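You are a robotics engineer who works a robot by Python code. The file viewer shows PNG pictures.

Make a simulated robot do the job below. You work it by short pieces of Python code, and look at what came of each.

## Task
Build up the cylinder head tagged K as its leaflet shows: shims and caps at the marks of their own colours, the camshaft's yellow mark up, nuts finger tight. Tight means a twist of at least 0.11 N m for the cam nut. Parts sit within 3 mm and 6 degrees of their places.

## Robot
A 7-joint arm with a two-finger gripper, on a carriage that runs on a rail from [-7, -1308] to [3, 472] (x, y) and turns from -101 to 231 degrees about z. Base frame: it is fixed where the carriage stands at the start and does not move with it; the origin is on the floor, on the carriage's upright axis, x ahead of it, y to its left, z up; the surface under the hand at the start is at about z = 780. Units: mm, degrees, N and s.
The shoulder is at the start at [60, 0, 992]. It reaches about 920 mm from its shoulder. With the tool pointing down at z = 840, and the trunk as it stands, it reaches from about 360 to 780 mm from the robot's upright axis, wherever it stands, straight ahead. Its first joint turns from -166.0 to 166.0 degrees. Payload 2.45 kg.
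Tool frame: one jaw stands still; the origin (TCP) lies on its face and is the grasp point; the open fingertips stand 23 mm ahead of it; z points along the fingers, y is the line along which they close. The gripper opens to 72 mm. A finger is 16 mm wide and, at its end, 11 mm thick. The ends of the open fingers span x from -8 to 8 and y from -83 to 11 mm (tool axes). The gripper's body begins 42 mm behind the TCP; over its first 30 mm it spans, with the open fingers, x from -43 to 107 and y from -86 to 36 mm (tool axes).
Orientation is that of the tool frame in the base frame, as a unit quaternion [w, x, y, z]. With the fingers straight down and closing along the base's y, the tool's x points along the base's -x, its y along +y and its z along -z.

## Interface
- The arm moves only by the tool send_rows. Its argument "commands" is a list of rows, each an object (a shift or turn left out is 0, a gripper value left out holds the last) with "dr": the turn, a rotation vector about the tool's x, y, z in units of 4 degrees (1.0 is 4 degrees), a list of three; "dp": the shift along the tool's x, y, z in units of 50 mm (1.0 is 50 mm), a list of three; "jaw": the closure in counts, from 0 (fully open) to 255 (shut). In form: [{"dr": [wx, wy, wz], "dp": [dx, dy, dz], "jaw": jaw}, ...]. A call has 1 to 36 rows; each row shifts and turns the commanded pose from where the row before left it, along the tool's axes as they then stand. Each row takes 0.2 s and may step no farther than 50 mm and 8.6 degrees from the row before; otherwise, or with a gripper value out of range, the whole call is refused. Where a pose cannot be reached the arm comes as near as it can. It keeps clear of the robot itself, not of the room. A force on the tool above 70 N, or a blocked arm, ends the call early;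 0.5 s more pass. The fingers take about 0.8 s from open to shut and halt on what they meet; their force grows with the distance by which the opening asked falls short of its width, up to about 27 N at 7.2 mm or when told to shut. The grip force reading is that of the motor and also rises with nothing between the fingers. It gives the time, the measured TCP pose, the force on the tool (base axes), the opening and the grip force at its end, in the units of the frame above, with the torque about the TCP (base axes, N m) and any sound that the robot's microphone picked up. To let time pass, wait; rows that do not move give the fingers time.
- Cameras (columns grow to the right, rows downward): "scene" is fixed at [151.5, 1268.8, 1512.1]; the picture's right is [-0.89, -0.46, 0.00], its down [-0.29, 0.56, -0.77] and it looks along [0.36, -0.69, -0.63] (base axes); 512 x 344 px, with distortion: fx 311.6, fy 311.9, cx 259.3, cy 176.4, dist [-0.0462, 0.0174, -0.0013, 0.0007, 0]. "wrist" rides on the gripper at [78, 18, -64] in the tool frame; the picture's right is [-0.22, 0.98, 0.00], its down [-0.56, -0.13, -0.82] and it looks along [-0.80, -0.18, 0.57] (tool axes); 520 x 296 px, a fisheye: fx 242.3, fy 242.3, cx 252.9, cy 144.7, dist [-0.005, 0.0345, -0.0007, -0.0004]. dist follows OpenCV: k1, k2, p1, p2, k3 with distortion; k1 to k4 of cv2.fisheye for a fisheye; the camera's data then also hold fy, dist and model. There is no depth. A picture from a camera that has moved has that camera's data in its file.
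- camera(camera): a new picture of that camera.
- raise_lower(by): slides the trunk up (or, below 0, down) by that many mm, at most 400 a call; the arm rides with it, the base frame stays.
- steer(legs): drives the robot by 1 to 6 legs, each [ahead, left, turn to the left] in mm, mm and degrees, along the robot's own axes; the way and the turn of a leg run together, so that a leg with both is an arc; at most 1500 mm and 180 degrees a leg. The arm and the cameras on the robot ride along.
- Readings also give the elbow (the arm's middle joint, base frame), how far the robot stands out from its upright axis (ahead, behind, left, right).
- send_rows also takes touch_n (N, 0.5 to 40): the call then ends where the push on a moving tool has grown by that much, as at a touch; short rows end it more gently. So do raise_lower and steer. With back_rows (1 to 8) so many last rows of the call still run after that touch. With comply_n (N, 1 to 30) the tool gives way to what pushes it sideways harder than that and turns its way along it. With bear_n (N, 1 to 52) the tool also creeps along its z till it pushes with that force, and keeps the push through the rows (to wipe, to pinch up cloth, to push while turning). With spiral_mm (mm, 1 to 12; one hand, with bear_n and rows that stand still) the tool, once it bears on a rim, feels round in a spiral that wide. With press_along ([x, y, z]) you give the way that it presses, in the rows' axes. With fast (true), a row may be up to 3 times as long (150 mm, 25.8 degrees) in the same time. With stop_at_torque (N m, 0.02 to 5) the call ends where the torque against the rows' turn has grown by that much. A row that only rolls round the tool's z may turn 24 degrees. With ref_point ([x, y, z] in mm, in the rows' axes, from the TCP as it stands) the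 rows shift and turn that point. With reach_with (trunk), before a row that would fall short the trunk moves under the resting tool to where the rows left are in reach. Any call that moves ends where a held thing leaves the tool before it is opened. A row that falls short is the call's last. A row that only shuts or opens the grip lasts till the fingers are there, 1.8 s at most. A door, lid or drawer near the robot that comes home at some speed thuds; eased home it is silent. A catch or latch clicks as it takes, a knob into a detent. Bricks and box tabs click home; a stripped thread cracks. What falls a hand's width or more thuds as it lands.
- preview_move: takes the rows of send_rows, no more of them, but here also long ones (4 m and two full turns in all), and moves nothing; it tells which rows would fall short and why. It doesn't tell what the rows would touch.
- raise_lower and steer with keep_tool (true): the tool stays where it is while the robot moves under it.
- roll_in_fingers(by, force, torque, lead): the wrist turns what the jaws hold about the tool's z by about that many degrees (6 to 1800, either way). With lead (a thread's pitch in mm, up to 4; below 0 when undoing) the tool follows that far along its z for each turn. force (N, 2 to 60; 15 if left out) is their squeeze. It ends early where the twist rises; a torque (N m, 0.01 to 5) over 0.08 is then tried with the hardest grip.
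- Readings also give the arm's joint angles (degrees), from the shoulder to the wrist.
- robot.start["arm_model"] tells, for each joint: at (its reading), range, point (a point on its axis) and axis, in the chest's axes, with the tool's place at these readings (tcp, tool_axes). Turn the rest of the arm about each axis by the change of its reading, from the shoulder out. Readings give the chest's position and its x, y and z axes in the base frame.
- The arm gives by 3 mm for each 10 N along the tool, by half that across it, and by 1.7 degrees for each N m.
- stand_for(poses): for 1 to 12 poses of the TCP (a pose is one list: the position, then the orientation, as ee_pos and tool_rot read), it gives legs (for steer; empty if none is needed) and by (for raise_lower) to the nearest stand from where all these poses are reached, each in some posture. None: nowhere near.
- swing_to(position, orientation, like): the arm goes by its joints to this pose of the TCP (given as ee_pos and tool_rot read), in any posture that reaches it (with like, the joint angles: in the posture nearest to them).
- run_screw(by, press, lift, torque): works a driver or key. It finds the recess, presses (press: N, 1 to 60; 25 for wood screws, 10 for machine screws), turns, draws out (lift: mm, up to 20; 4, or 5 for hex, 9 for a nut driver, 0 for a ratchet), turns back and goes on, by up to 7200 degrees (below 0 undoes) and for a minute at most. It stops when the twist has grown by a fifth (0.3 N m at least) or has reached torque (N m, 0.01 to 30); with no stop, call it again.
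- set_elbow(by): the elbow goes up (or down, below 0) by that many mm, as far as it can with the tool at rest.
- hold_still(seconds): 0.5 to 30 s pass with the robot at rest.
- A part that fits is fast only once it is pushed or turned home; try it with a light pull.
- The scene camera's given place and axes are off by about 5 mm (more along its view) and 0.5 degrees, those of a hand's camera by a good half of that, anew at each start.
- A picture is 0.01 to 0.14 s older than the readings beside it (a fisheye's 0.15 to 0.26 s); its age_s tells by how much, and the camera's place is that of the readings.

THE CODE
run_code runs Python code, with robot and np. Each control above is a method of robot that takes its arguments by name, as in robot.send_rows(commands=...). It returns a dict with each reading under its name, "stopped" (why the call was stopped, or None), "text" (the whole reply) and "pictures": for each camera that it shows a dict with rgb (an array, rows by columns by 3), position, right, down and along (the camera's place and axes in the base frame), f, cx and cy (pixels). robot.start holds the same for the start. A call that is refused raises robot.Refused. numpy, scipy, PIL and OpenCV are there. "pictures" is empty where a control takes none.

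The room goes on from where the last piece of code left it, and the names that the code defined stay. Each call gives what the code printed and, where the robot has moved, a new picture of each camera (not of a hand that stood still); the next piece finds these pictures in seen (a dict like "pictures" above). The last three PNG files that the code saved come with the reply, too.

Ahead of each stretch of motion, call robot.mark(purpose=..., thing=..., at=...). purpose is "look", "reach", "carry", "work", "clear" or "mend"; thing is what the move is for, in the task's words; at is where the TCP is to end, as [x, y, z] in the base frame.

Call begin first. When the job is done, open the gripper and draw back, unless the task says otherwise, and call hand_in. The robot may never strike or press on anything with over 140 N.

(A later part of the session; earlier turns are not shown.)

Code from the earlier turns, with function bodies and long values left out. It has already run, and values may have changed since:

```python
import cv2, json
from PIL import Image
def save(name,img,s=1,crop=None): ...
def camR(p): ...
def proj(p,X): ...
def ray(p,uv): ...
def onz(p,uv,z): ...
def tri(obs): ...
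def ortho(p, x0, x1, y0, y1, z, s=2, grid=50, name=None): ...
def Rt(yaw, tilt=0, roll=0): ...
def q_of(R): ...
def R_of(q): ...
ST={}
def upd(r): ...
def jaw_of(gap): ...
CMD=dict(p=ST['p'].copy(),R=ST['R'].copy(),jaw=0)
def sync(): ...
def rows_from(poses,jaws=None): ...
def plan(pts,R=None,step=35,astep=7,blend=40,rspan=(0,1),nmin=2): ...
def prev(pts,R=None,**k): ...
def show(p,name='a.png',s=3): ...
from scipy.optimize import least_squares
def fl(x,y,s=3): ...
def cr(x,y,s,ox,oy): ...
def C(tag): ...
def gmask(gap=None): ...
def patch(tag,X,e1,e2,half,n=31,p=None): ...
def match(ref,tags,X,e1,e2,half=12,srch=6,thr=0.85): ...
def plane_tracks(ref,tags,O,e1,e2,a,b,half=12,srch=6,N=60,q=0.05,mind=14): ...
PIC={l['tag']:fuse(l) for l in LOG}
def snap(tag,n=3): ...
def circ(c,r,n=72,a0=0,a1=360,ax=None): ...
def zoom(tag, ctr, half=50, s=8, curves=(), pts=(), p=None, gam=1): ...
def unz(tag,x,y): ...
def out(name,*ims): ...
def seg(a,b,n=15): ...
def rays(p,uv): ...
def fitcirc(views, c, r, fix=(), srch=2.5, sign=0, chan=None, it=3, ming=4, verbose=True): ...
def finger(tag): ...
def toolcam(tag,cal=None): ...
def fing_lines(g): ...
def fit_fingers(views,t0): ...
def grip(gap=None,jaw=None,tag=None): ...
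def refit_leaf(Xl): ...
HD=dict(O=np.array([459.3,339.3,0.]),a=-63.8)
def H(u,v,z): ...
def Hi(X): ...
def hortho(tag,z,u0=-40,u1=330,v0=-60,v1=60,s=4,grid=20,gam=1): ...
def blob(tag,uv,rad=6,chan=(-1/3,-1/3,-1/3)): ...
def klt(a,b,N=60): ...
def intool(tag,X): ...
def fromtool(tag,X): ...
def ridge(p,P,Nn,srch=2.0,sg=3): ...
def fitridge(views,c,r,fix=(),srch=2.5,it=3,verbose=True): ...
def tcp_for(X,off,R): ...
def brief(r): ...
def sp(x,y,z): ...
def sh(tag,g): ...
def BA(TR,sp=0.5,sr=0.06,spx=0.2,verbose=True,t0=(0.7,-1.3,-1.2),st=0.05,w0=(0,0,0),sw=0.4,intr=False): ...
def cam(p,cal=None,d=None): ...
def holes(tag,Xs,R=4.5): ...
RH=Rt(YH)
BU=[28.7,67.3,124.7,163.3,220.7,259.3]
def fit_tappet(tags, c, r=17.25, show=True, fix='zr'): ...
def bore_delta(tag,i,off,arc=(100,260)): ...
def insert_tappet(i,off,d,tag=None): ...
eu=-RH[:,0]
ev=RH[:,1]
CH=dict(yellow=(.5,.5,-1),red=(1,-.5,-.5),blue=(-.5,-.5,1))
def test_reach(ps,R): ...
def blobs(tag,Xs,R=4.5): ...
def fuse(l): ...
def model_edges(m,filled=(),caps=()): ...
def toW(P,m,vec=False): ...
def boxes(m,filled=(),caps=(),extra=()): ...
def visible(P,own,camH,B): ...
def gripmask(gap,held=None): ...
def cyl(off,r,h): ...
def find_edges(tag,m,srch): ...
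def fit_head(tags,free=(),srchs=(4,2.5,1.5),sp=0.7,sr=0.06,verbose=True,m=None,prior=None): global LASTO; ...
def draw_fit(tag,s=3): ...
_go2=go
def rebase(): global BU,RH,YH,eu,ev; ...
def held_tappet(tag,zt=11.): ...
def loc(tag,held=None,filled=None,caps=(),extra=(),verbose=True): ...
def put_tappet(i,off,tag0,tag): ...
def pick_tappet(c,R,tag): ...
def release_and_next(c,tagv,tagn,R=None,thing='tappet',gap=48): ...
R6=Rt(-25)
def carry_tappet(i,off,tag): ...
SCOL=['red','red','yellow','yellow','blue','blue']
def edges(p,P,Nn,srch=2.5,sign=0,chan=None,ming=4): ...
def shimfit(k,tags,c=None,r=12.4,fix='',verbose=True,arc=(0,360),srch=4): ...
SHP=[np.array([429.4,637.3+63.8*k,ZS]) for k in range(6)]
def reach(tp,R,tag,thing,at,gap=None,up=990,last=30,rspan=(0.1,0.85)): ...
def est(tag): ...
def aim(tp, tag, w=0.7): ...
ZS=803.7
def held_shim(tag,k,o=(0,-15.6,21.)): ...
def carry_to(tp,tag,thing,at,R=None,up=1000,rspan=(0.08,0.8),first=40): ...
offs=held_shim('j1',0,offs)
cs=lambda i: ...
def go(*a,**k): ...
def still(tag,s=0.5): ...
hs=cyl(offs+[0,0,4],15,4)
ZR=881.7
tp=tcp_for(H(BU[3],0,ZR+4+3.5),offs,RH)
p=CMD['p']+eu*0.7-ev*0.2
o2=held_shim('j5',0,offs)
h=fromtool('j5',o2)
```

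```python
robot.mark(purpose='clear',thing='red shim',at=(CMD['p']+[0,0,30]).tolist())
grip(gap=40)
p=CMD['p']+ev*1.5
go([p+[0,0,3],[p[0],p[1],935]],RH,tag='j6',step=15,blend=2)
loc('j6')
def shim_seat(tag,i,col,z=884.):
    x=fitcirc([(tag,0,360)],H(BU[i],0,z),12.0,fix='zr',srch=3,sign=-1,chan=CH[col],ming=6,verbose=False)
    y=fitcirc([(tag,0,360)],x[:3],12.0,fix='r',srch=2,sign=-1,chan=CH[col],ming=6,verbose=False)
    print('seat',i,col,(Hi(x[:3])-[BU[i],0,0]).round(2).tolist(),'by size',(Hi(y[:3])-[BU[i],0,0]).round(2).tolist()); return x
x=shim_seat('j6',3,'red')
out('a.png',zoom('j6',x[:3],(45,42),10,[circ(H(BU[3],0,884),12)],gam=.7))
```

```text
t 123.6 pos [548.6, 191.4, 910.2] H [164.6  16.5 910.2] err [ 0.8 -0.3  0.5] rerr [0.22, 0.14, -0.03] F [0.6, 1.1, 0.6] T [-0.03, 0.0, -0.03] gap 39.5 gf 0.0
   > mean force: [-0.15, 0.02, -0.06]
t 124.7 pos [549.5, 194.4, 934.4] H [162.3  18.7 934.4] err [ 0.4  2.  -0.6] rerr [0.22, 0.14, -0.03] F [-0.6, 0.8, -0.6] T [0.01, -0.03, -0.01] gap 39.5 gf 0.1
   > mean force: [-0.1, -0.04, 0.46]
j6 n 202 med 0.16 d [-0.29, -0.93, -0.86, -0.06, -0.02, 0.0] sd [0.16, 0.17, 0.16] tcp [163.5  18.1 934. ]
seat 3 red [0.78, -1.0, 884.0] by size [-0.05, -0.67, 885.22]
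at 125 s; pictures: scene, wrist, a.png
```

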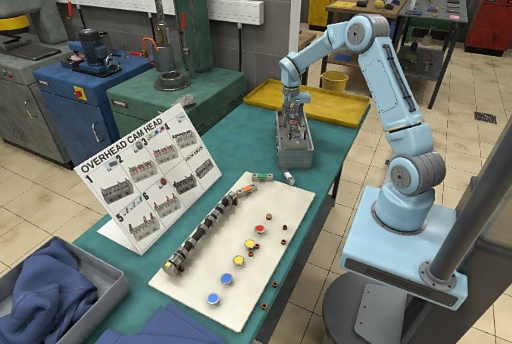

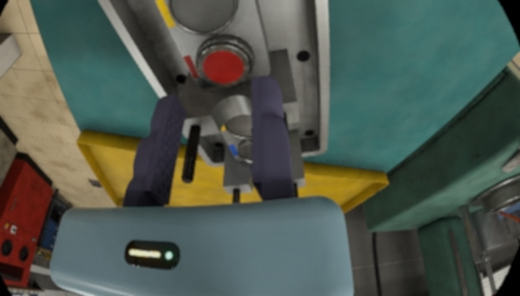

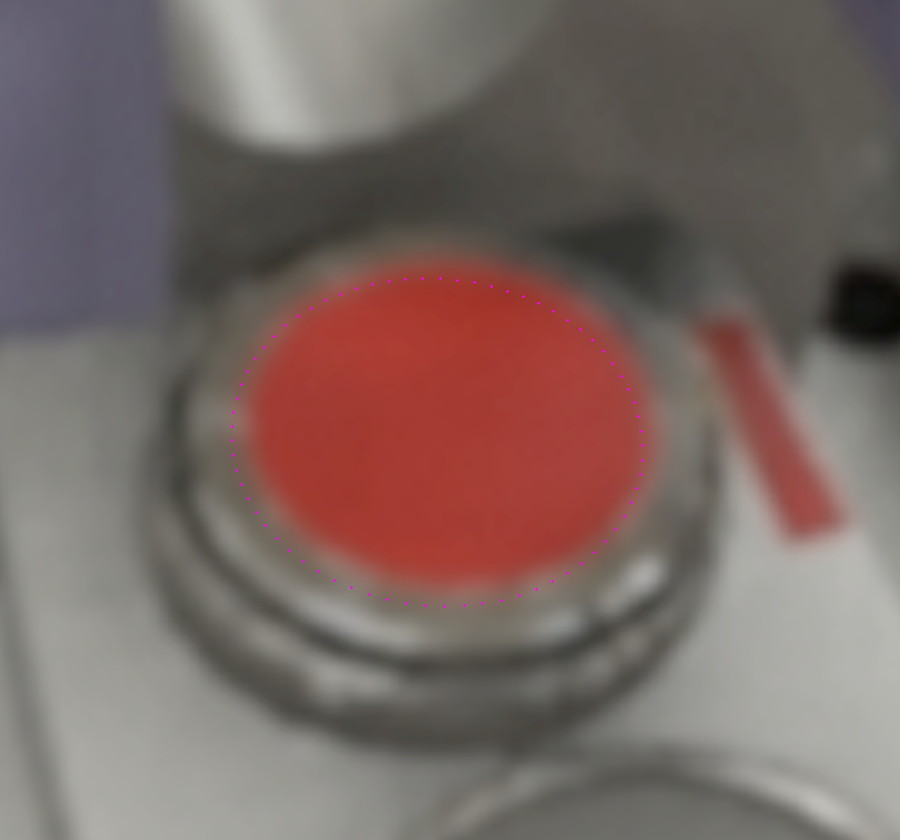

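```python
def disc_pose(tags,c,col,r=12.0,arc=(0,360),free_r=False):
    x=np.r_[c,0,0,r].astype(float)
    def frame(x):
        n=np.array([0,0,1.])+np.tan(np.radians(x[3]))*eu+np.tan(np.radians(x[4]))*ev; n/=np.linalg.norm(n); a=eu-n*(n@eu); a/=np.linalg.norm(a); return n,a,np.cross(n,a)
    for it in range(3):
        obs=[]
        for t in tags:
            p=C(t); n,a,b=frame(x); P=circ(x[:3],x[5],90,arc[0],arc[1],(a,b)); Nn=(P-x[:3])/x[5]
            # hue-normalised edge: where the colour's saturation has fallen by half
            tt=np.arange(-2.5,2.51,0.05); uv=proj(p,P[:,None]+tt[None,:,None]*Nn[:,None]).astype(np.float32)
            im=(p['rgb'].astype(np.float32)/255)**2.2; v=cv2.remap(im@np.array(CH[col],np.float32),uv[...,0],uv[...,1],cv2.INTER_CUBIC)
            hi=v[:,:10].mean(1);lo=v[:,-10:].mean(1); f=(v-lo[:,None])/(hi-lo+1e-6)[:,None]; j=np.clip(f[:,10:-10].clip(0,1).sum(1)+10,0,len(tt)-1)
            ok=(hi-lo)>0.4*np.median(hi-lo); e=proj(p,P+(tt[0]+0.05*(j-.5))[:,None]*Nn)[ok]
            obs.append((p['position'],rays(p,e)))
        def f(y):
            z=np.r_[y,r] if not free_r else y; n,a,b=frame(z)
            return np.concatenate([np.linalg.norm(o+d*(((z[:3]-o)@n)/(d@n))[:,None]-z[:3],axis=1)-z[5] for o,d in obs])
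        s=least_squares(f,x[:6 if free_r else 5],loss='cauchy',f_scale=0.15); x[:len(s.x)]=s.x
    return x,np.median(np.abs(s.fun))
for t,c in [('j6',x[:3]),('j5',fromtool('j5',offs)),('j2',fromtool('j2',offs)),('s0c',[428,635,803.7]),('s0b',[428,635.7,803.7]),('s0a',[428,635.7,803.7])]:
    y,e=disc_pose([t],c,'red'); print(t,Hi(y[:3]).round(2).tolist(),'tilt',y[3:5].round(1),'res %.2f'%e)
```

```text
j6 [164.12, -0.99, 883.96] tilt [-0.   0.1] res 0.04
j5 [165.02, -0.11, 886.13] tilt [-0.5 -1.4] res 0.07
j2 [164.96, -1.78, 906.27] tilt [-0.7 -1. ] res 0.06
s0c [-284.34, 107.13, 801.72] tilt [ 0.1 -0. ] res 0.05
s0b [-285.03, 107.86, 801.88] tilt [ 0.2 -0.1] res 0.03
s0a [-285.51, 108.73, 802.01] tilt [0.8 0.2] res 0.02
at 125 s; pictures: none, as the robot has not moved
```

```python
def shim_boxes(): return [('shim',(BU[i]-a,-b,880),(BU[i]+a,b,885)) for i in SHIMMED for a,b in((15,6),(11,11),(6,15))]
SHIMMED=[3]
def pick_shim(k,R,tag,gap=40):
    name=SCOL[k]+' shim'
    tp=tcp_for(SHP[k]+[0,0,23+13],(0,-18,0),R)
    reach(tp,R,tag+'a',name,tp-[0,0,14],gap=gap,up=980,last=35)
    x=shimfit(k,[tag+'a'],SHP[k],12.0,fix='zr',verbose=False); y=shimfit(k,[tag+'a'],x[:3],12.0,fix='r',verbose=False); print('shim',x[:3],'by size',y[:3])
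    assert np.linalg.norm(x[:2]-SHP[k][:2])<5
    tp=tcp_for(x[:3],(0,-17,21.8),R)
    go([aim(tp,tag+'a',0.4)],R,tag=tag+'b',step=6)
    y=shimfit(k,[tag+'b'],x[:3],12.0,fix='zr',verbose=False); o=intool(tag+'b',y[:3]); y2=shimfit(k,[tag+'b'],y[:3],12.0,fix='r',verbose=False); o2=intool(tag+'b',y2[:3]); print('in tool',o,o2)
    zt=0.7*o[2]+0.3*o2[2]
    if zt>22.9 or zt<20.3:
        go([CMD['p']+[0,0,21.6-zt]],R,nmin=1,hold=2,bias=0); print('z corrected')
    grip(gap=25,tag=tag+'c')
    assert 28<ST['r']['finger_gap']<31.5
    zt=intool(tag+'c',[*x[:2],ZS])[2]
    a=held_shim(tag+'c',k,(0,-15.6,zt))
    dz=np.clip((-15.62-a[1])/0.36,-1.5,1.5)*0.6
    return held_shim(tag+'c',k,(a[0],-15.6,zt-dz))
def put_shim(k,i,offs,tag):
    name=SCOL[k]+' shim'; goal=H(BU[i],0.35,0); hs=cyl(offs+[0,0,4],15,4)
    tp=tcp_for(goal,offs,RH); tp[2]=909.3+7
    carry_to(tp,tag+'a',name,tp-[0,0,7],up=985)
    offs=held_shim(tag+'a',k,offs); loc(tag+'a',hs,extra=shim_boxes()); d=goal-fromtool(tag+'a',offs); d[2]=0; print('off by',-Hi(d+HD['O'])[:2])
    p=CMD['p']+0.85*d
    r=go([p+[0,0,-3],[p[0],p[1],904.5]],RH,step=2,touch_n=3.5,blend=1.5,bias=0)
    still(tag+'b'); t=loc(tag+'b',hs,extra=shim_boxes()); offs=held_shim(tag+'b',k,offs); d=goal-fromtool(tag+'b',offs); d[2]=0; print('off by',-Hi(d+HD['O'])[:2],'z',t[2])
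    n=0
    while np.linalg.norm(d)>0.65 and n<2:
        n+=1; go([CMD['p']+0.75*d],RH,nmin=1,tag=tag+'b%d'%n,bias=0)
        t=loc(tag+'b%d'%n,hs,extra=shim_boxes()); d=goal-fromtool(tag+'b%d'%n,offs); d[2]=0; print('off by',-Hi(d+HD['O'])[:2],'z',t[2])
    return np.linalg.norm(d),t[2]
def let_shim(k,i,tag):
    robot.mark(purpose='clear',thing=SCOL[k]+' shim',at=[CMD['p'][0],CMD['p'][1],945])
    grip(gap=40); p=CMD['p']+ev*1.5
    go([p+[0,0,3],[p[0],p[1],945]],RH,tag=tag,step=18,blend=2)
    SHIMMED.append(i); loc(tag,extra=shim_boxes())
    x=shim_seat(tag,i,SCOL[k]); y,e=disc_pose([tag],x[:3],SCOL[k]); print('disc',(Hi(y[:3])-[BU[i],0,0]).round(2).tolist(),'tilt',y[3:5].round(1),'res %.2f'%e)
    out('a.png',zoom(tag,x[:3],(45,42),8,[circ(H(BU[i],0,885),12)],gam=.7))
SHP=[np.array([428.3+0.45*k,635.6+64.1*k,ZS]) for k in range(6)]
offs=pick_shim(1,RH,'s1')
e,z=put_shim(1,0,offs,'k1')
```

```text
t 128.8 pos [445.3, 705.8, 838.8] H [-341.4  155.1  838.8] err [ 0.5 -2.  -0.9] rerr [0.22, 0.14, -0.03] F [0.2, 0.2, -0.1] T [0.01, 0.02, -0.01] gap 39.5 gf 0.0
   > mean force: [0.07, 0.1, 0.13]
shim [428.8 699.4 803.7] by size [428.8 700.3 804.8]
t 130.3 pos [442.5, 709.3, 826.8] H [-345.8  154.2  826.8] err [-1.5  1.8  1.3] rerr [0.22, 0.14, -0.03] F [0.4, 0.3, 0.1] T [-0.02, -0.02, 0.02] gap 39.5 gf 0.0
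   > mean force: [-0.13, -0.04, -0.05]
in tool [ -2.7 -16.9  23.1] [ -1.3 -16.3  21.5]
t 131.4 pos [442.5, 709.3, 826.7] H [-345.8  154.2  826.7] err [-1.   1.2  0.7] rerr [0.22, 0.14, -0.03] F [-1.1, 0.0, -0.7] T [0.01, -0.02, 0.01] gap 29.7 gf 16.1
   > mean force: [-0.01, 0.03, -0.24]
held shim [-2.64, -15.83, 23.04] by size [-2.25, -15.67, 22.63]
held shim [-2.31, -15.69, 22.69] by size [-2.29, -15.7, 22.67]
t 135.3 pos [485.9, 315.7, 916.7] H [ 25.4  16.3 916.7] err [-0.1  0.7  0.4] rerr [0.22, 0.14, -0.03] F [-0.2, 0.0, 0.0] T [-0.04, -0.02, 0.03] gap 29.7 gf 15.9
   > mean force: [0.22, 0.13, -0.21]
held shim [-2.33, -15.81, 22.69] by size [-2.13, -15.73, 22.48]
k1a n 197 med 0.14 d [-0.58, 0.22, -0.5, -0.07, -0.01, -0.01] sd [0.12, 0.1, 0.14] tcp [ 24.8  15.7 915.4]
off by [-1.4 -0.5]
t 137.4 pos [487.1, 314.5, 908.2] H [ 27.   16.8 908.2] err [ 0.2  0.1 -0. ] rerr [0.22, 0.14, -0.03] F [0.0, 0.4, 0.8] T [-0.01, 0.01, 0.0] gap 29.7 gf 16.0
   > stopped in row 8: the force on the tool changed by as much as was asked; the commanded pose now lies on the row's line, as far along as the tool got
t 137.9 pos [486.2, 314.9, 910.2] H [ 26.2  16.2 910.2] err [-0.7  0.5  2. ] rerr [0.16, 0.04, -0.03] F [-0.3, -0.2, -0.2] T [0.03, -0.03, 0.01] gap 29.7 gf 15.6
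   > mean force: [0.1, 0.11, 0.42]
k1b n 183 med 0.15 d [1.45, 0.43, -0.93, -0.04, -0.01, -0.03] sd [0.12, 0.09, 0.13] tcp [ 27.2  16.9 909. ]
held shim [-2.49, -15.83, 22.69] by size [-1.98, -15.69, 22.13]
off by [1.2 0.7] z 909.0326614871843
t 138.8 pos [486.0, 313.6, 909.7] H [ 27.3  15.4 909.7] err [ 0.  -1.3  1.5] rerr [0.22, 0.14, -0.03] F [0.1, 0.1, -0.5] T [-0.02, 0.0, 0.03] gap 29.7 gf 15.8
   > mean force: [0.03, 0.21, -0.29]
k1b1 n 186 med 0.15 d [0.22, 0.66, -0.63, -0.05, -0.03, -0.04] sd [0.12, 0.09, 0.13] tcp [ 26.1  16.  909. ]
off by [ 0.1 -0.3] z 909.0296112537277
at 139 s; pictures: scene, wrist
```

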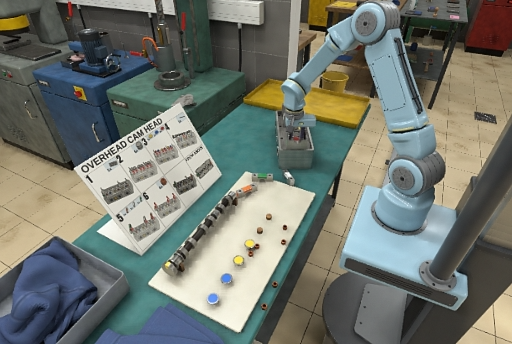

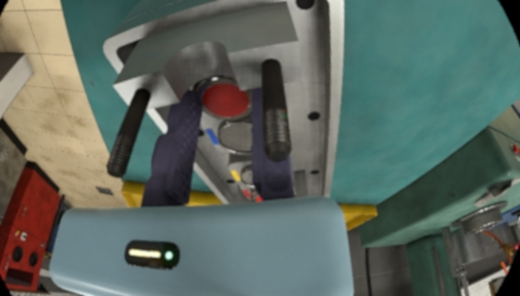

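```python
let_shim(1,0,'k1c')
```

```text
t 139.4 pos [485.1, 314.3, 909.6] H [ 26.3  14.9 909.6] err [-0.9 -0.6  1.4] rerr [0.32, 0.08, -0.03] F [0.4, 0.8, 0.4] T [0.02, -0.01, 0.02] gap 39.6 gf 0.0
   > mean force: [0.53, 0.35, 0.17]
t 140.9 pos [486.9, 315.6, 946.1] H [ 25.9  17.1 946.1] err [-0.4 -0.   1.1] rerr [0.22, 0.14, -0.03] F [-0.5, -0.4, 0.0] T [0.01, -0.01, -0.03] gap 39.6 gf 0.1
   > mean force: [0.11, 0.03, -0.04]
k1c n 232 med 0.15 d [-0.01, -0.26, -0.07, -0.03, 0.01, -0.0] sd [0.16, 0.12, 0.19] tcp [ 25.8  16.7 946.5]
seat 0 red [0.19, -1.42, 884.0] by size [-0.33, -1.19, 884.88]
disc [0.65, -1.51, 883.63] tilt [0.3 0.2] res 0.03
at 141 s; pictures: scene, wrist, a.png
```

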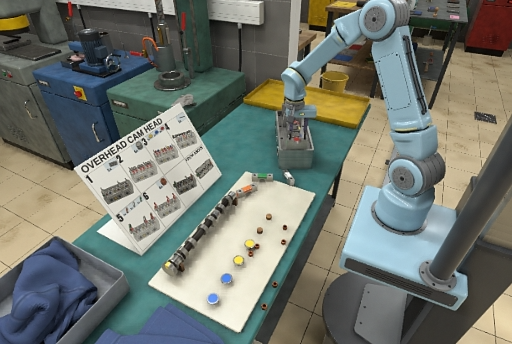

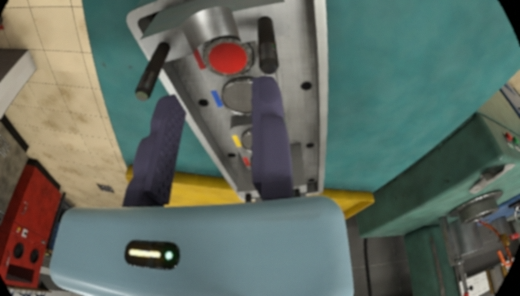

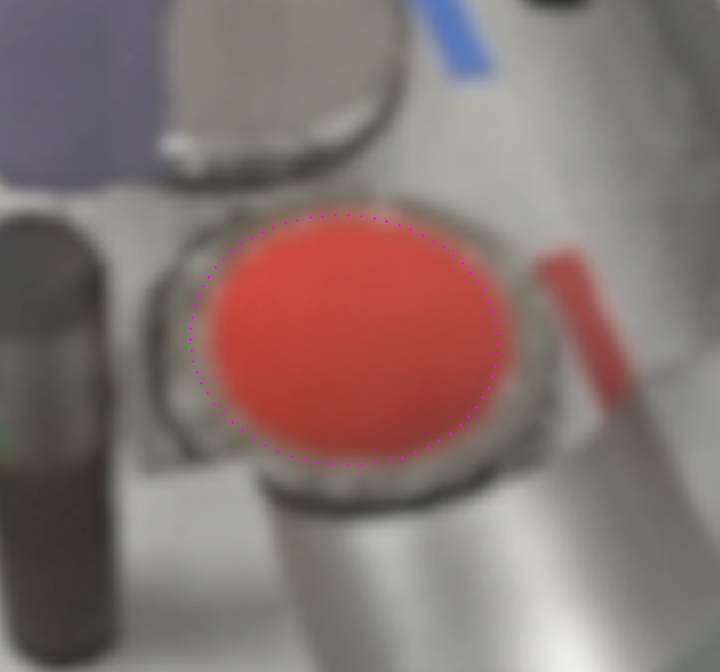

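```python
def put_shim(k,i,offs,tag):
    name=SCOL[k]+' shim'; goal=H(BU[i],0.5,0); hs=cyl(offs+[0,0,4],15,4)
    tp=tcp_for(goal,offs,RH); tp[2]=909.3+7
    carry_to(tp,tag+'a',name,tp-[0,0,7],up=985)
    offs=held_shim(tag+'a',k,offs); t=loc(tag+'a',hs,extra=shim_boxes()); d=goal-fromtool(tag+'a',offs); d[2]=0; print('off by',-Hi(d+HD['O'])[:2])
    p=CMD['p']+0.7*d
    r=go([p+[0,0,-3],[p[0],p[1],904.5]],RH,step=2,touch_n=3.5,blend=1.5,bias=0)
    still(tag+'b'); t=loc(tag+'b',hs,extra=shim_boxes()); offs=held_shim(tag+'b',k,offs); d=goal-fromtool(tag+'b',offs); d[2]=0; print('off by',-Hi(d+HD['O'])[:2],'z',t[2])
    n=0
    while np.linalg.norm(d)>0.8 and n<2:
        n+=1; go([CMD['p']+0.6*d],RH,nmin=1,tag=tag+'b%d'%n,bias=0)
        t=loc(tag+'b%d'%n,hs,extra=shim_boxes()); d=goal-fromtool(tag+'b%d'%n,offs); d[2]=0; print('off by',-Hi(d+HD['O'])[:2],'z',t[2])
    return np.linalg.norm(d),t[2]
offs=pick_shim(2,R6,'s2')
e,z=put_shim(2,4,offs,'k2')
if e<0.9 and z<910: let_shim(2,4,'k2c')
```

```text
t 144.8 pos [436.5, 779.5, 841.1] H [-411.3  180.3  841.1] err [-0.3 -0.6  1.4] rerr [0.09, -0.14, -0.07] F [0.0, 1.0, -0.1] T [-0.03, 0.01, 0.0] gap 39.6 gf 0.0
   > mean force: [0.12, 0.16, -0.32]
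shim [429.9 763.4 803.7] by size [430.3 763.  803. ]
t 146.3 pos [436.8, 778.8, 825.1] H [-410.5  180.3  825.1] err [-0.5 -0.2 -0.2] rerr [0.09, -0.14, -0.07] F [0.5, 0.4, -0.9] T [-0.03, 0.0, 0.0] gap 39.6 gf 0.0
   > mean force: [-0.35, 0.05, 0.35]
in tool [ -0.2 -17.2  21.5] [ -0.3 -17.2  21.5]
t 147.4 pos [437.9, 779.0, 824.4] H [-410.2  181.3  824.4] err [ 0.7  0.  -0.8] rerr [0.09, -0.14, -0.07] F [0.3, 1.2, -0.9] T [-0.02, 0.01, 0.0] gap 29.4 gf 16.3
   > mean force: [0.05, 0.33, 0.06]
held shim [-0.88, -15.68, 20.85] by size [-0.91, -15.7, 20.88]
held shim [-0.79, -15.64, 20.74] by size [-0.9, -15.7, 20.88]
t 152.5 pos [574.2, 141.3, 916.2] H [220.9  16.9 916.2] err [ 1.3 -1.  -0.1] rerr [-0.29, 0.18, 0.22] F [-0.2, 0.4, 0.1] T [0.02, 0.0, 0.0] gap 29.4 gf 16.0
   > mean force: [-0.1, -0.01, -0.57]
held shim [-0.98, -15.78, 20.75] by size [-1.61, -16.0, 21.44]
k2a n 132 med 0.15 d [-0.31, 0.13, -1.29, -0.01, -0.05, 0.0] sd [0.13, 0.11, 0.13] tcp [220.2  16.6 915.5]
off by [1.1 0.2]
t 154.6 pos [572.7, 142.4, 909.6] H [219.2  16.1 909.6] err [-0.2 -0.2 -0. ] rerr [-0.29, 0.18, 0.22] F [0.3, -1.4, -0.1] T [0.01, -0.04, 0.04] gap 29.4 gf 16.7
   > stopped in row 8: the force on the tool changed by as much as was asked; the commanded pose now lies on the row's line, as far along as the tool got
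t 155.1 pos [572.7, 142.4, 909.6] H [219.2  16.1 909.6] err [-0.2 -0.2 -0. ] rerr [-0.29, 0.18, 0.22] F [-0.1, 0.2, 0.4] T [-0.01, -0.01, 0.02] gap 29.4 gf 16.6
   > mean force: [0.2, 0.22, 0.29]
k2b n 139 med 0.16 d [-0.04, 0.14, -0.6, -0.02, -0.04, -0.0] sd [0.13, 0.1, 0.12] tcp [218.9  16.1 909. ]
held shim [-1.06, -15.86, 20.75] by size [-2.0, -16.14, 21.74]
off by [-0.1 -0.4] z 908.9552471870879
t 155.6 pos [572.7, 142.4, 909.6] H [219.2  16.1 909.6] err [-0.2 -0.2 -0. ] rerr [-0.29, 0.18, 0.22] F [0.1, -0.2, 0.0] T [0.01, 0.03, 0.01] gap 40.6 gf 0.0
   > mean force: [-0.19, 0.2, 0.19]
t 156.7 pos [573.5, 142.2, 944.3] H [219.7  16.7 944.3] err [-0.7 -1.  -0.7] rerr [-0.29, 0.18, 0.22] F [-0.4, 1.0, -0.9] T [0.0, -0.02, -0.04] gap 40.6 gf 0.1
   > mean force: [-0.03, 0.33, 0.06]
k2c n 151 med 0.15 d [-0.55, 0.85, 0.83, -0.01, -0.01, 0.0] sd [0.16, 0.14, 0.18] tcp [218.9  16.  945.9]
seat 4 yellow [0.47, -0.66, 884.0] by size [0.6, -0.71, 883.8]
disc [0.0, -0.41, 884.65] tilt [-0.1  0.8] res 0.03
at 157 s; pictures: scene, wrist, a.png
```

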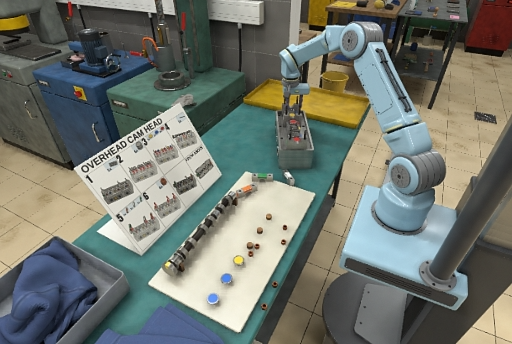

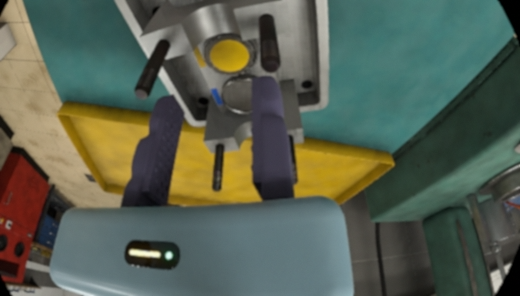

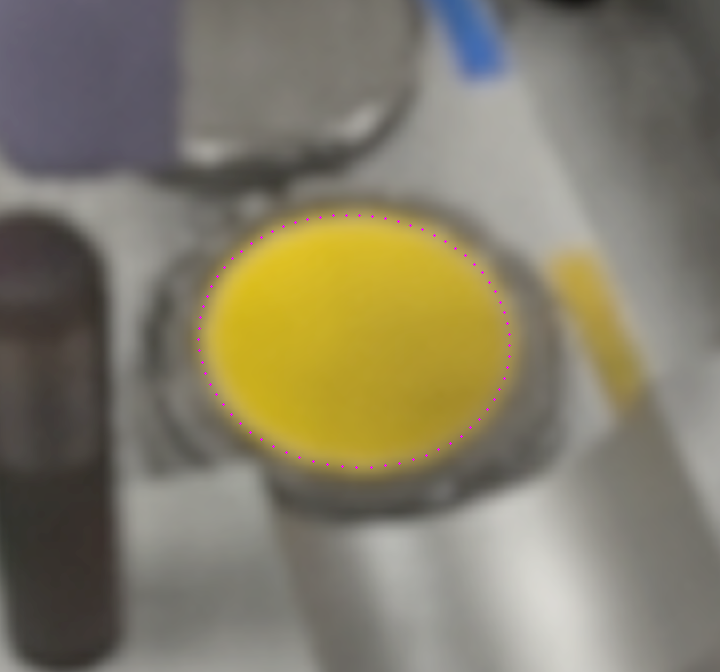

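```python
offs=pick_shim(3,RH,'s3')
e,z=put_shim(3,2,offs,'k3')
if e<0.9 and z<910: let_shim(3,2,'k3c')
```

```text
t 161.6 pos [446.5, 835.5, 838.4] H [-456.8  214.4  838.4] err [ 0.8 -0.5 -1.3] rerr [-0.29, 0.18, 0.22] F [-0.1, 0.8, -0.4] T [0.02, 0.01, 0.01] gap 40.6 gf 0.1
   > mean force: [0.4, -0.09, -0.03]
shim [429.5 827.  803.7] by size [429.5 826.3 802.9]
t 163.1 pos [444.3, 833.9, 825.2] H [-456.4  211.7  825.2] err [-0.1 -1.1 -0.6] rerr [-0.29, 0.18, 0.22] F [-0.3, 0.2, -0.1] T [-0.02, -0.02, -0.02] gap 40.6 gf 0.1
   > mean force: [0.07, 0.07, -0.1]
in tool [  1.1 -16.   21.5] [ -0.7 -16.8  23.5]
t 163.9 pos [444.3, 833.9, 825.2] H [-456.4  211.7  825.2] err [-0.1 -0.7 -0.4] rerr [-0.29, 0.18, 0.22] F [-0.6, -0.1, -0.2] T [0.02, -0.03, 0.0] gap 29.7 gf 15.7
   > mean force: [0.31, 0.04, 0.08]
held shim [0.86, -15.64, 21.46] by size [-0.92, -16.18, 23.56]
held shim [0.89, -15.62, 21.43] by size [-0.98, -16.19, 23.66]
t 168.8 pos [529.9, 228.2, 917.1] H [123.3  16.3 917.1] err [-0.7  1.7  0.8] rerr [-0.29, 0.18, 0.22] F [0.1, 0.1, -0.5] T [0.01, 0.0, -0.02] gap 29.7 gf 15.2
   > mean force: [0.29, 0.19, -0.26]
held shim [0.9, -15.62, 21.43] by size [-1.08, -16.19, 23.73]
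k3a n 176 med 0.11 d [0.3, 0.47, -0.22, -0.03, -0.05, -0.02] sd [0.16, 0.13, 0.14] tcp [123.4  16.3 915.7]
off by [-1.6  0.1]
t 170.8 pos [531.8, 225.7, 909.0] H [126.4  16.9 909. ] err [ 1.  -0.3 -0. ] rerr [-0.29, 0.18, 0.22] F [0.1, 0.6, -0.5] T [0.02, -0.04, -0.02] gap 29.7 gf 15.4
   > stopped in row 8: the force on the tool changed by as much as was asked; the commanded pose now lies on the row's line, as far along as the tool got
t 171.3 pos [531.8, 225.7, 909.0] H [126.4  16.9 909. ] err [ 1.  -0.3 -0. ] rerr [-0.29, 0.18, 0.22] F [0.1, 0.8, -0.6] T [0.02, -0.01, -0.01] gap 29.7 gf 15.7
   > mean force: [0.03, 0.05, 0.11]
k3b n 170 med 0.14 d [-0.56, 0.02, -0.21, -0.04, -0.03, 0.01] sd [0.15, 0.13, 0.13] tcp [125.5  16.3 908.9]
held shim [0.81, -15.6, 21.43] by size [-1.25, -16.21, 23.8]
off by [0.5 0.1] z 908.9219342901537
t 171.9 pos [531.8, 225.7, 909.0] H [126.4  16.9 909. ] err [ 1.  -0.3 -0. ] rerr [-0.29, 0.18, 0.22] F [-0.1, 0.7, 0.1] T [0.04, 0.02, 0.0] gap 39.5 gf 0.0
   > mean force: [-0.11, -0.08, 0.33]
t 173.4 pos [532.3, 227.2, 945.7] H [125.3  18.  945.7] err [0.2 0.5 0.7] rerr [-0.29, 0.18, 0.22] F [-0.4, 0.8, -1.4] T [0.06, 0.01, -0.02] gap 39.5 gf 0.0
   > mean force: [0.15, 0.04, -0.18]
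k3c n 226 med 0.14 d [-0.6, 0.44, 0.0, -0.0, -0.02, -0.02] sd [0.18, 0.16, 0.17] tcp [125.1  17.5 945.4]
seat 2 yellow [0.65, -0.64, 884.0] by size [0.64, -0.62, 884.0]
disc [0.12, -0.32, 884.8] tilt [-0.2  0.5] res 0.02
at 173 s; pictures: scene, wrist, a.png
```

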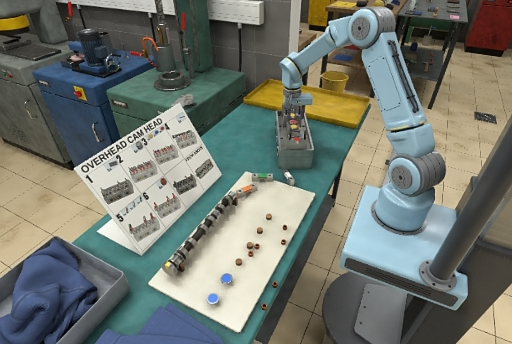

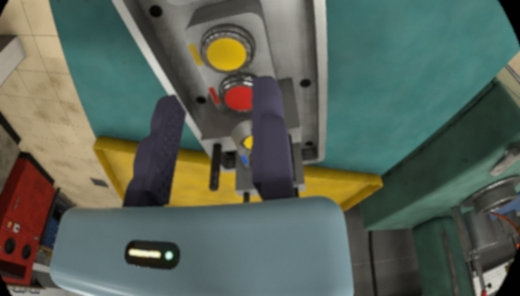

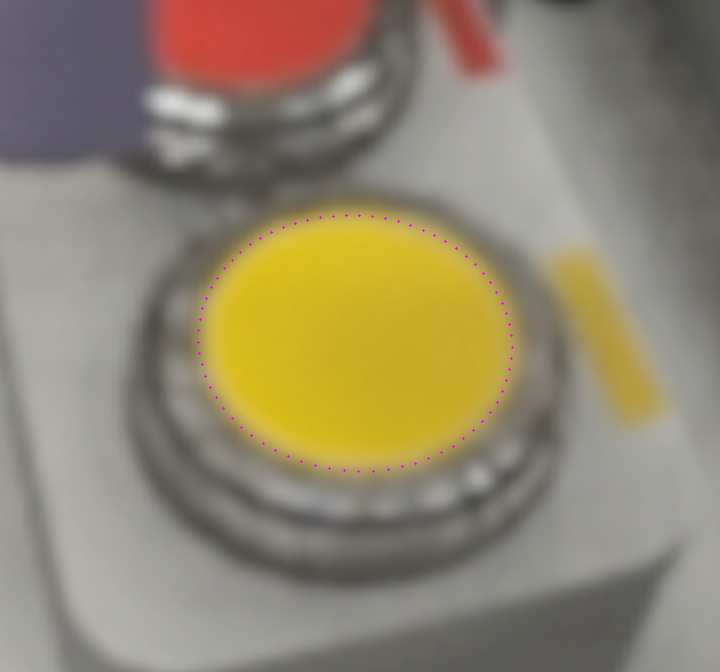

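```python
SHP[4]=np.array([430,891,ZS]); SHP[5]=np.array([430.5,955,ZS])
offs=pick_shim(4,RH,'s4')
e,z=put_shim(4,5,offs,'k4')
if e<0.9 and z<910: let_shim(4,5,'k4c')
```

```text
t 178.1 pos [447.2, 898.5, 840.9] H [-512.8  243.3  840.9] err [ 1.1 -0.6  1.2] rerr [-0.29, 0.18, 0.22] F [-0.6, -0.6, -0.1] T [0.03, -0.01, 0.02] gap 39.5 gf 0.0
   > mean force: [-0.04, 0.2, -0.53]
shim [430.  891.9 803.7] by size [430.  892.3 804.2]
t 179.6 pos [444.2, 899.9, 827.9] H [-515.4  241.2  827.9] err [-0.9  0.   2.7] rerr [-0.29, 0.18, 0.22] F [-0.1, 0.6, -0.6] T [0.03, 0.0, 0.02] gap 39.5 gf 0.1
   > mean force: [-0.29, 0.14, 0.38]
in tool [ -1.  -16.7  23.9] [ -0.2 -16.4  23.1]
t 180.3 pos [444.9, 899.1, 824.4] H [-514.4  241.5  824.4] err [ 0.1 -0.8  0.3] rerr [-0.29, 0.18, 0.22] F [0.1, -0.1, 0.3] T [-0.01, -0.02, 0.0] gap 39.5 gf 0.1
   > mean force: [0.48, -0.17, -0.11]
z corrected
t 181.1 pos [444.9, 899.1, 824.4] H [-514.4  241.5  824.4] err [ 0.1 -0.8  0.3] rerr [-0.29, 0.18, 0.22] F [-0.7, 0.0, 0.4] T [0.01, 0.02, -0.05] gap 29.7 gf 15.9
   > mean force: [0.36, -0.21, 0.08]
held shim [-0.89, -15.59, 20.71] by size [-1.17, -15.7, 21.04]
held shim [-0.93, -15.61, 20.77] by size [-1.19, -15.72, 21.06]
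t 186.8 pos [591.8, 108.5, 916.7] H [258.1  17.9 916.7] err [1.5 1.  0.4] rerr [-0.29, 0.18, 0.22] F [0.0, 0.2, -0.4] T [0.03, -0.01, 0.02] gap 29.7 gf 15.6
   > mean force: [0.38, -0.1, -0.85]
held shim [-1.09, -15.84, 20.77] by size [-1.81, -16.06, 21.57]
k4a n 100 med 0.15 d [-0.74, 0.31, -0.3, -0.02, -0.03, -0.04] sd [0.15, 0.12, 0.15] tcp [257.4  17.3 915.5]
off by [-0.5  0.9]
t 189.0 pos [590.7, 108.0, 909.8] H [258.   16.7 909.8] err [ 0.3  0.7 -0. ] rerr [-0.29, 0.18, 0.22] F [-0.4, -0.1, 0.7] T [0.01, 0.03, -0.03] gap 29.7 gf 16.1
   > stopped in row 8: the force on the tool changed by as much as was asked; the commanded pose now lies on the row's line, as far along as the tool got
t 189.5 pos [590.7, 108.0, 909.8] H [258.   16.7 909.8] err [ 0.3  0.7 -0. ] rerr [-0.29, 0.18, 0.22] F [0.0, 0.3, 0.2] T [-0.02, 0.01, 0.03] gap 29.7 gf 16.7
   > mean force: [-0.24, 0.53, -0.11]
k4b n 97 med 0.13 d [-0.45, 0.36, -0.26, -0.02, -0.02, -0.02] sd [0.14, 0.12, 0.13] tcp [257.4  15.8 909. ]
held shim [-1.15, -15.88, 20.77] by size [-1.95, -16.11, 21.68]
off by [-0.5 -0.6] z 908.9540687942514
t 190.0 pos [590.7, 108.0, 909.8] H [258.   16.7 909.8] err [ 0.3  0.7 -0. ] rerr [-0.29, 0.18, 0.22] F [0.0, 0.1, -0.4] T [0.02, 0.01, -0.02] gap 39.7 gf 0.1
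   > mean force: [0.06, 0.09, 0.2]
t 191.1 pos [591.7, 109.9, 943.5] H [256.8  18.4 943.5] err [-0.1  2.  -1.5] rerr [-0.29, 0.18, 0.22] F [-0.1, 0.4, 0.3] T [0.02, 0.01, -0.01] gap 39.7 gf 0.0
   > mean force: [-0.44, 0.07, -0.15]
k4c n 118 med 0.15 d [-0.6, -0.37, -0.72, -0.0, -0.01, -0.01] sd [0.18, 0.19, 0.18] tcp [257.   17.8 943.2]
seat 5 blue [0.68, -0.72, 884.0] by size [1.22, -0.95, 883.14]
disc [1.17, -0.92, 883.29] tilt [0.2 0.2] res 0.03
at 191 s; pictures: scene, wrist, a.png
```

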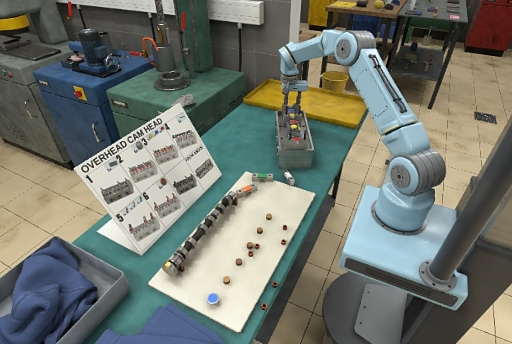

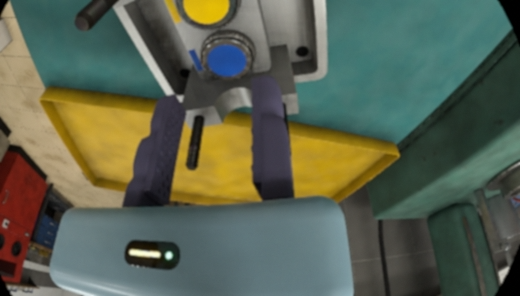

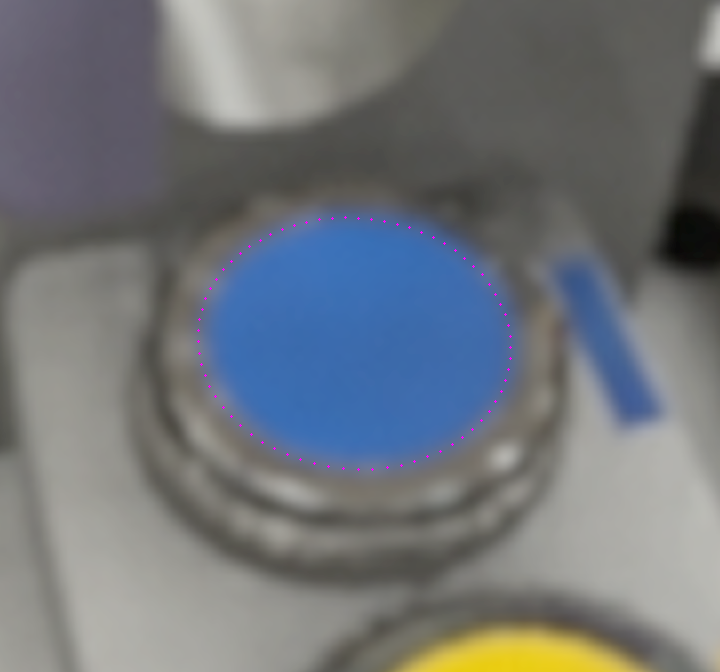

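```python
offs=pick_shim(5,RH,'s5')
e,z=put_shim(5,1,offs,'k5')
if e<0.9 and z<910: let_shim(5,1,'k5c')
Image.fromarray(np.vstack([cv2.resize(PIC[t]['rgb'][::-1,::-1][80:],None,fx=3,fy=3,interpolation=cv2.INTER_CUBIC) for t in ['s5a','s4a']])).save('b.png')
```

```text
t 196.6 pos [447.4, 962.6, 838.0] H [-570.   272.2  838. ] err [ 0.8 -0.5 -1.7] rerr [-0.29, 0.18, 0.22] F [0.0, 0.6, 1.1] T [0.01, 0.01, 0.01] gap 39.7 gf 0.0
   > mean force: [-0.28, -0.11, -0.33]
shim [430.4 955.7 803.7] by size [430.4 956.  804. ]
t 198.1 pos [445.3, 962.5, 825.0] H [-570.8  270.3  825. ] err [-0.4 -1.1 -1. ] rerr [-0.29, 0.18, 0.22] F [0.7, -0.5, -0.4] T [-0.02, -0.05, 0.02] gap 39.7 gf 0.1
   > mean force: [0.25, 0.0, 0.02]
in tool [  0.4 -16.3  21.1] [  0.8 -16.2  20.7]
t 198.9 pos [445.3, 962.5, 825.0] H [-570.8  270.3  825. ] err [-0.3 -0.7 -0.6] rerr [-0.29, 0.18, 0.22] F [-0.3, 0.0, -0.4] T [-0.01, -0.01, 0.0] gap 29.5 gf 15.8
   > mean force: [-0.21, -0.06, -0.04]
held shim [0.16, -15.44, 21.12] by size [-0.11, -15.54, 21.44]
held shim [-0.11, -15.54, 21.42] by size [-0.15, -15.56, 21.46]
t 204.2 pos [504.4, 277.5, 915.3] H [ 67.8  15.7 915.3] err [-0.1 -0.7 -1. ] rerr [-0.29, 0.18, 0.22] F [0.3, -0.5, -0.5] T [0.02, 0.04, 0.0] gap 29.5 gf 16.1
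   > mean force: [0.18, -0.04, -0.13]
held shim [-0.12, -15.69, 21.42] by size [-1.6, -16.23, 23.1]
k5a n 209 med 0.16 d [-0.72, 0.17, -0.03, -0.04, -0.04, -0.02] sd [0.14, 0.11, 0.15] tcp [ 67.1  15.1 915.7]
off by [-0.1 -1.2]
t 206.2 pos [504.5, 277.2, 909.0] H [ 68.1  15.6 909. ] err [-0.7 -1.1 -0. ] rerr [-0.29, 0.18, 0.22] F [0.4, 0.8, 0.3] T [-0.01, 0.0, 0.02] gap 29.5 gf 15.9
   > stopped in row 7: the force on the tool changed by as much as was asked; the commanded pose now lies on the row's line, as far along as the tool got
t 206.7 pos [504.5, 277.2, 909.0] H [ 68.1  15.6 909. ] err [-0.7 -1.1 -0. ] rerr [-0.29, 0.18, 0.22] F [1.0, 0.5, 0.5] T [0.02, 0.0, 0.0] gap 29.5 gf 15.6
   > mean force: [-0.11, -0.19, 0.41]
k5b n 186 med 0.15 d [-0.15, 1.13, -0.06, -0.06, -0.04, -0.04] sd [0.14, 0.11, 0.14] tcp [ 67.   16.4 908.9]
held shim [-0.3, -15.83, 21.42] by size [-1.4, -16.2, 22.59]
off by [ 0. -0.] z 908.92663165269
t 207.2 pos [504.5, 277.2, 909.0] H [ 68.1  15.6 909. ] err [-0.7 -1.1 -0. ] rerr [-0.29, 0.18, 0.22] F [-0.5, 0.4, 0.3] T [0.0, 0.01, -0.02] gap 39.6 gf 0.0
   > mean force: [-0.08, -0.06, 0.24]
t 208.7 pos [504.8, 278.8, 946.4] H [ 66.8  16.6 946.4] err [-1.8 -0.1  1.4] rerr [-0.29, 0.18, 0.22] F [0.4, -0.6, 0.6] T [-0.02, -0.03, -0.02] gap 39.6 gf 0.1
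   > mean force: [-0.02, -0.3, -0.12]
k5c n 235 med 0.15 d [0.32, 0.04, -1.18, -0.0, -0.01, 0.0] sd [0.18, 0.17, 0.18] tcp [ 66.8  17.3 945.1]
seat 1 blue [0.39, -0.7, 884.0] by size [0.52, -0.75, 883.78]
disc [0.85, -0.87, 883.46] tilt [0.4 0.5] res 0.03
at 209 s; pictures: scene, wrist, a.png, b.png
```

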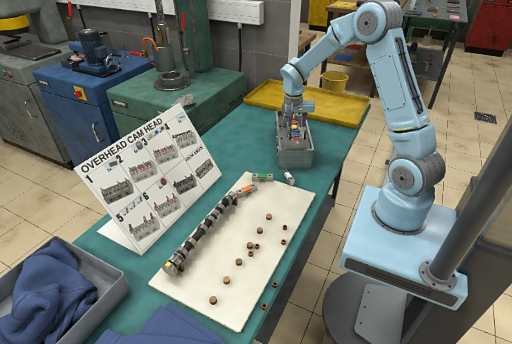

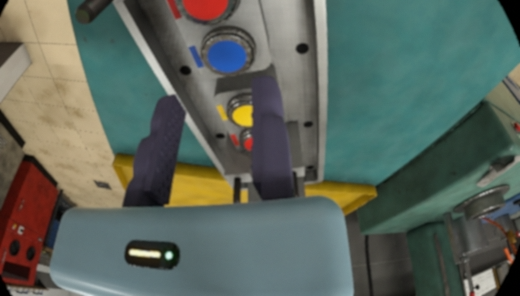

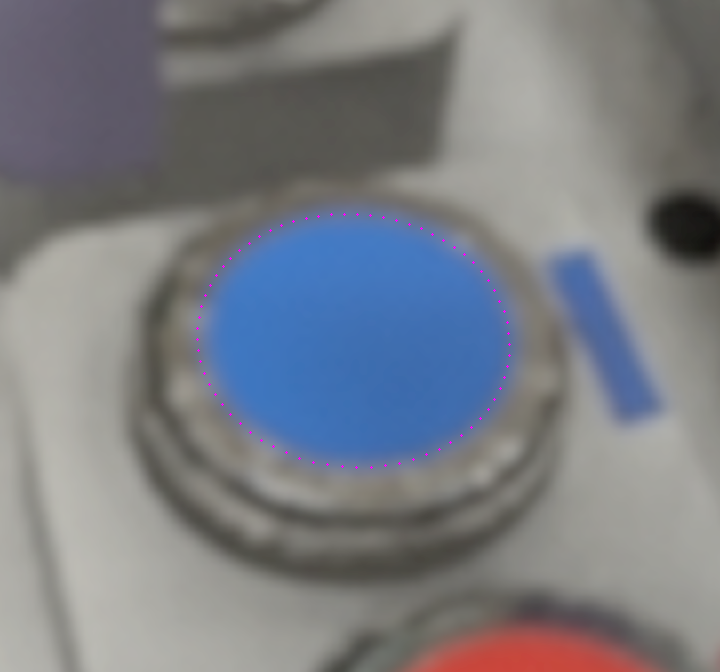

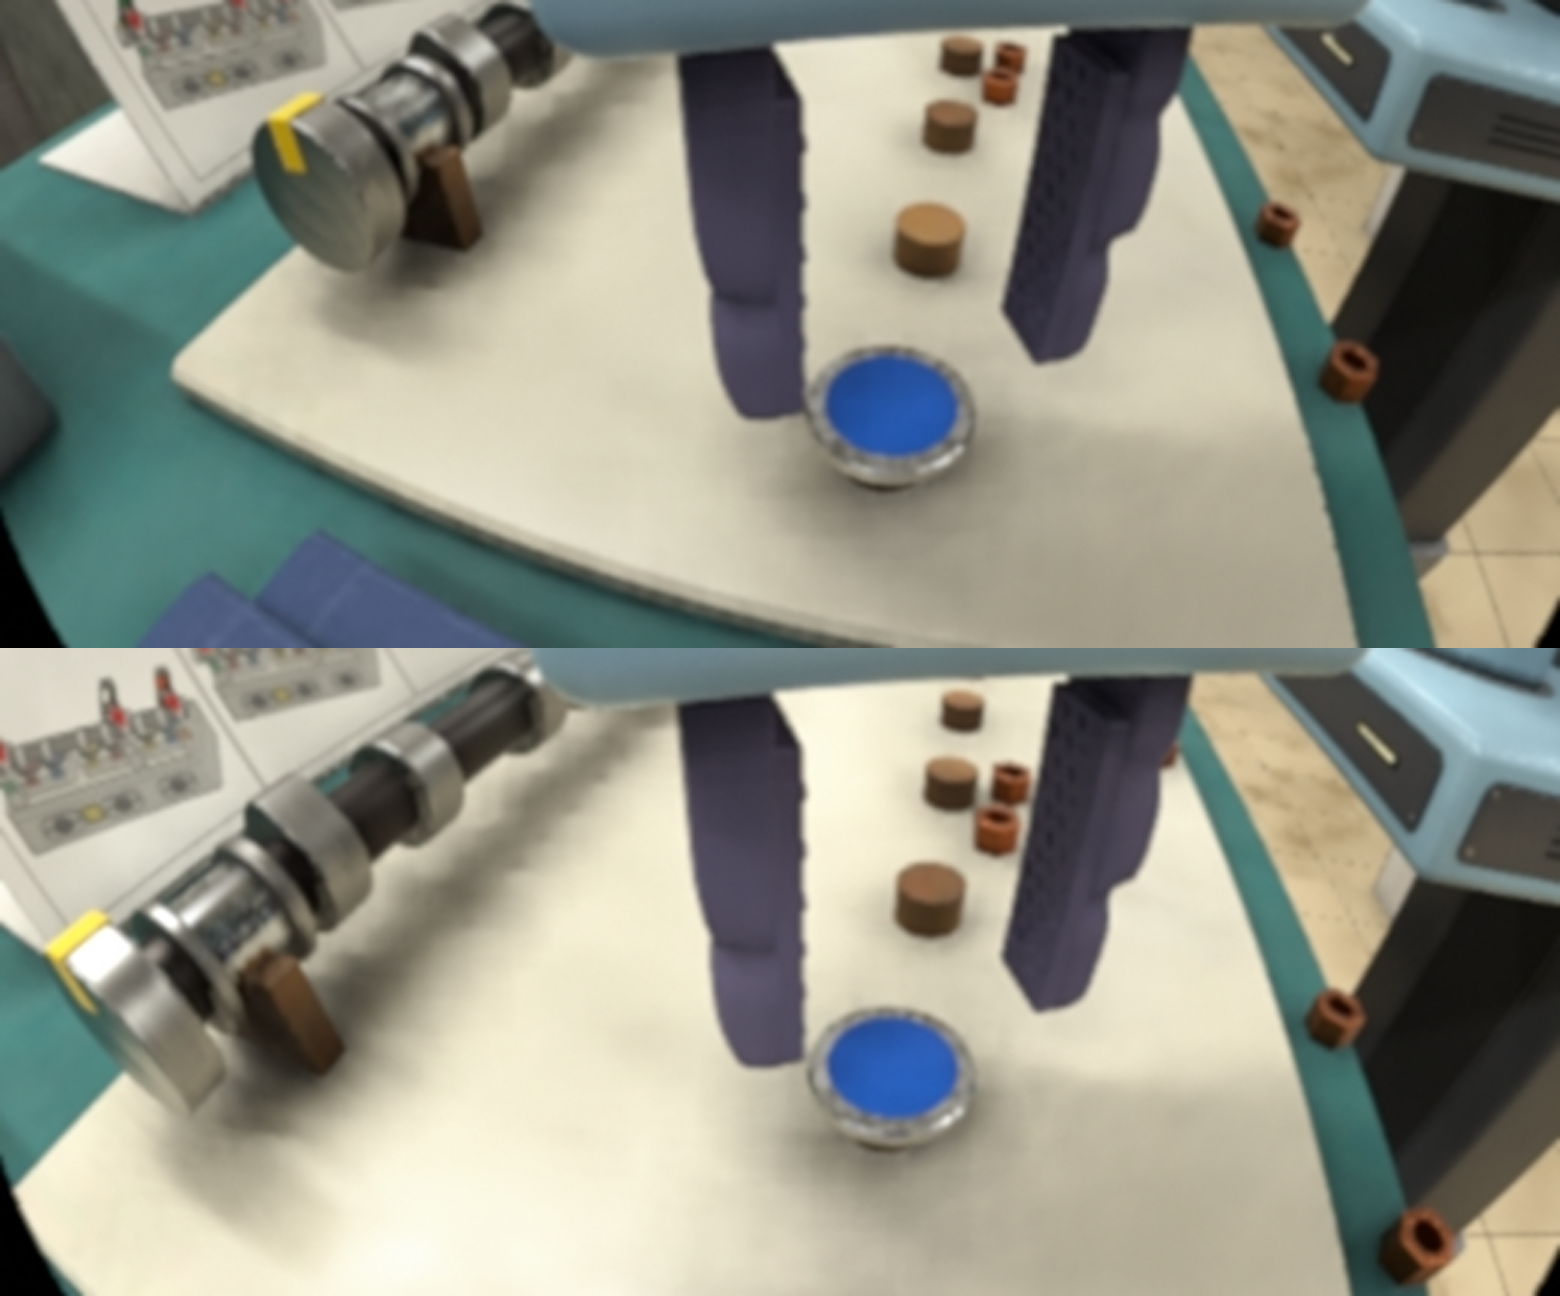

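```python
X,e=tri([(C('s5a'),fl(281,240+118)),(C('s4a'),fl(52,240+950-648)),(C('t6a'),fl(330,327))]); print(X,e)
X2_,e=tri([(C('s5a'),fl(312,240+97)),(C('s4a'),fl(101,240+915-648)),(C('t6a'),fl(358,319))]); print(X2_,e)
def side(tag,x0,z0,y0,y1,s=4,h=35,gam=.75,grid=10,p=None,A=None,D=None):
    # picture on the plane through the shaft's axis that faces the camera
    p=p or C(tag); A=np.array([x0,0,z0]) if A is None else A; D=np.array([0,1.,0]) if D is None else D
    v=p['position']-A; v-=D*(v@D); v/=np.linalg.norm(v); w=np.cross(v,D); w*=np.sign(w[2]+1e-9)
    ys=np.arange(y1,y0,-1/s); ws=np.arange(h,-h,-1/s); Y,W=np.meshgrid(ys,ws); P=A+Y[...,None]*D+W[...,None]*w
    uv=proj(p,P).astype(np.float32); im=cv2.remap(p['rgb'],uv[...,0],uv[...,1],cv2.INTER_CUBIC); im=(255*(im/255.)**gam).astype(np.uint8)
    for y in np.arange(np.ceil(y0/grid)*grid,y1,grid):
        c=int(round((y1-y)*s))
        if y%20==0: cv2.putText(im,'%d'%y,(c-12,12),0,0.4,(255,0,255),1)
        for k in (-20,-10,0,10,20): cv2.drawMarker(im,(c,int((h-k)*s)),(255,0,255),cv2.MARKER_CROSS,4,1)
    cv2.putText(im,tag+' el %d'%np.degrees(np.arctan2(v[2],-v[0])),(5,int(2*h*s)-5),0,0.5,(0,0,255),1)
    return im
Image.fromarray(np.vstack([side(t,X[0],X[2]-23,590,950) for t in ['s4a','s3a','t5a','t4a','s0a','S0']])).save('a.png')
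```

```text
[569.5 950.1 843.3] [array([0.7, 1.1]), array([-0.6, -0.2]), array([ 0. , -0.7])]
[568.9 939.6 843.1] [array([-0.1,  0.8]), array([ 1.1, -0.7]), array([-0.5, -0.3])]
at 209 s; pictures: a.png
```

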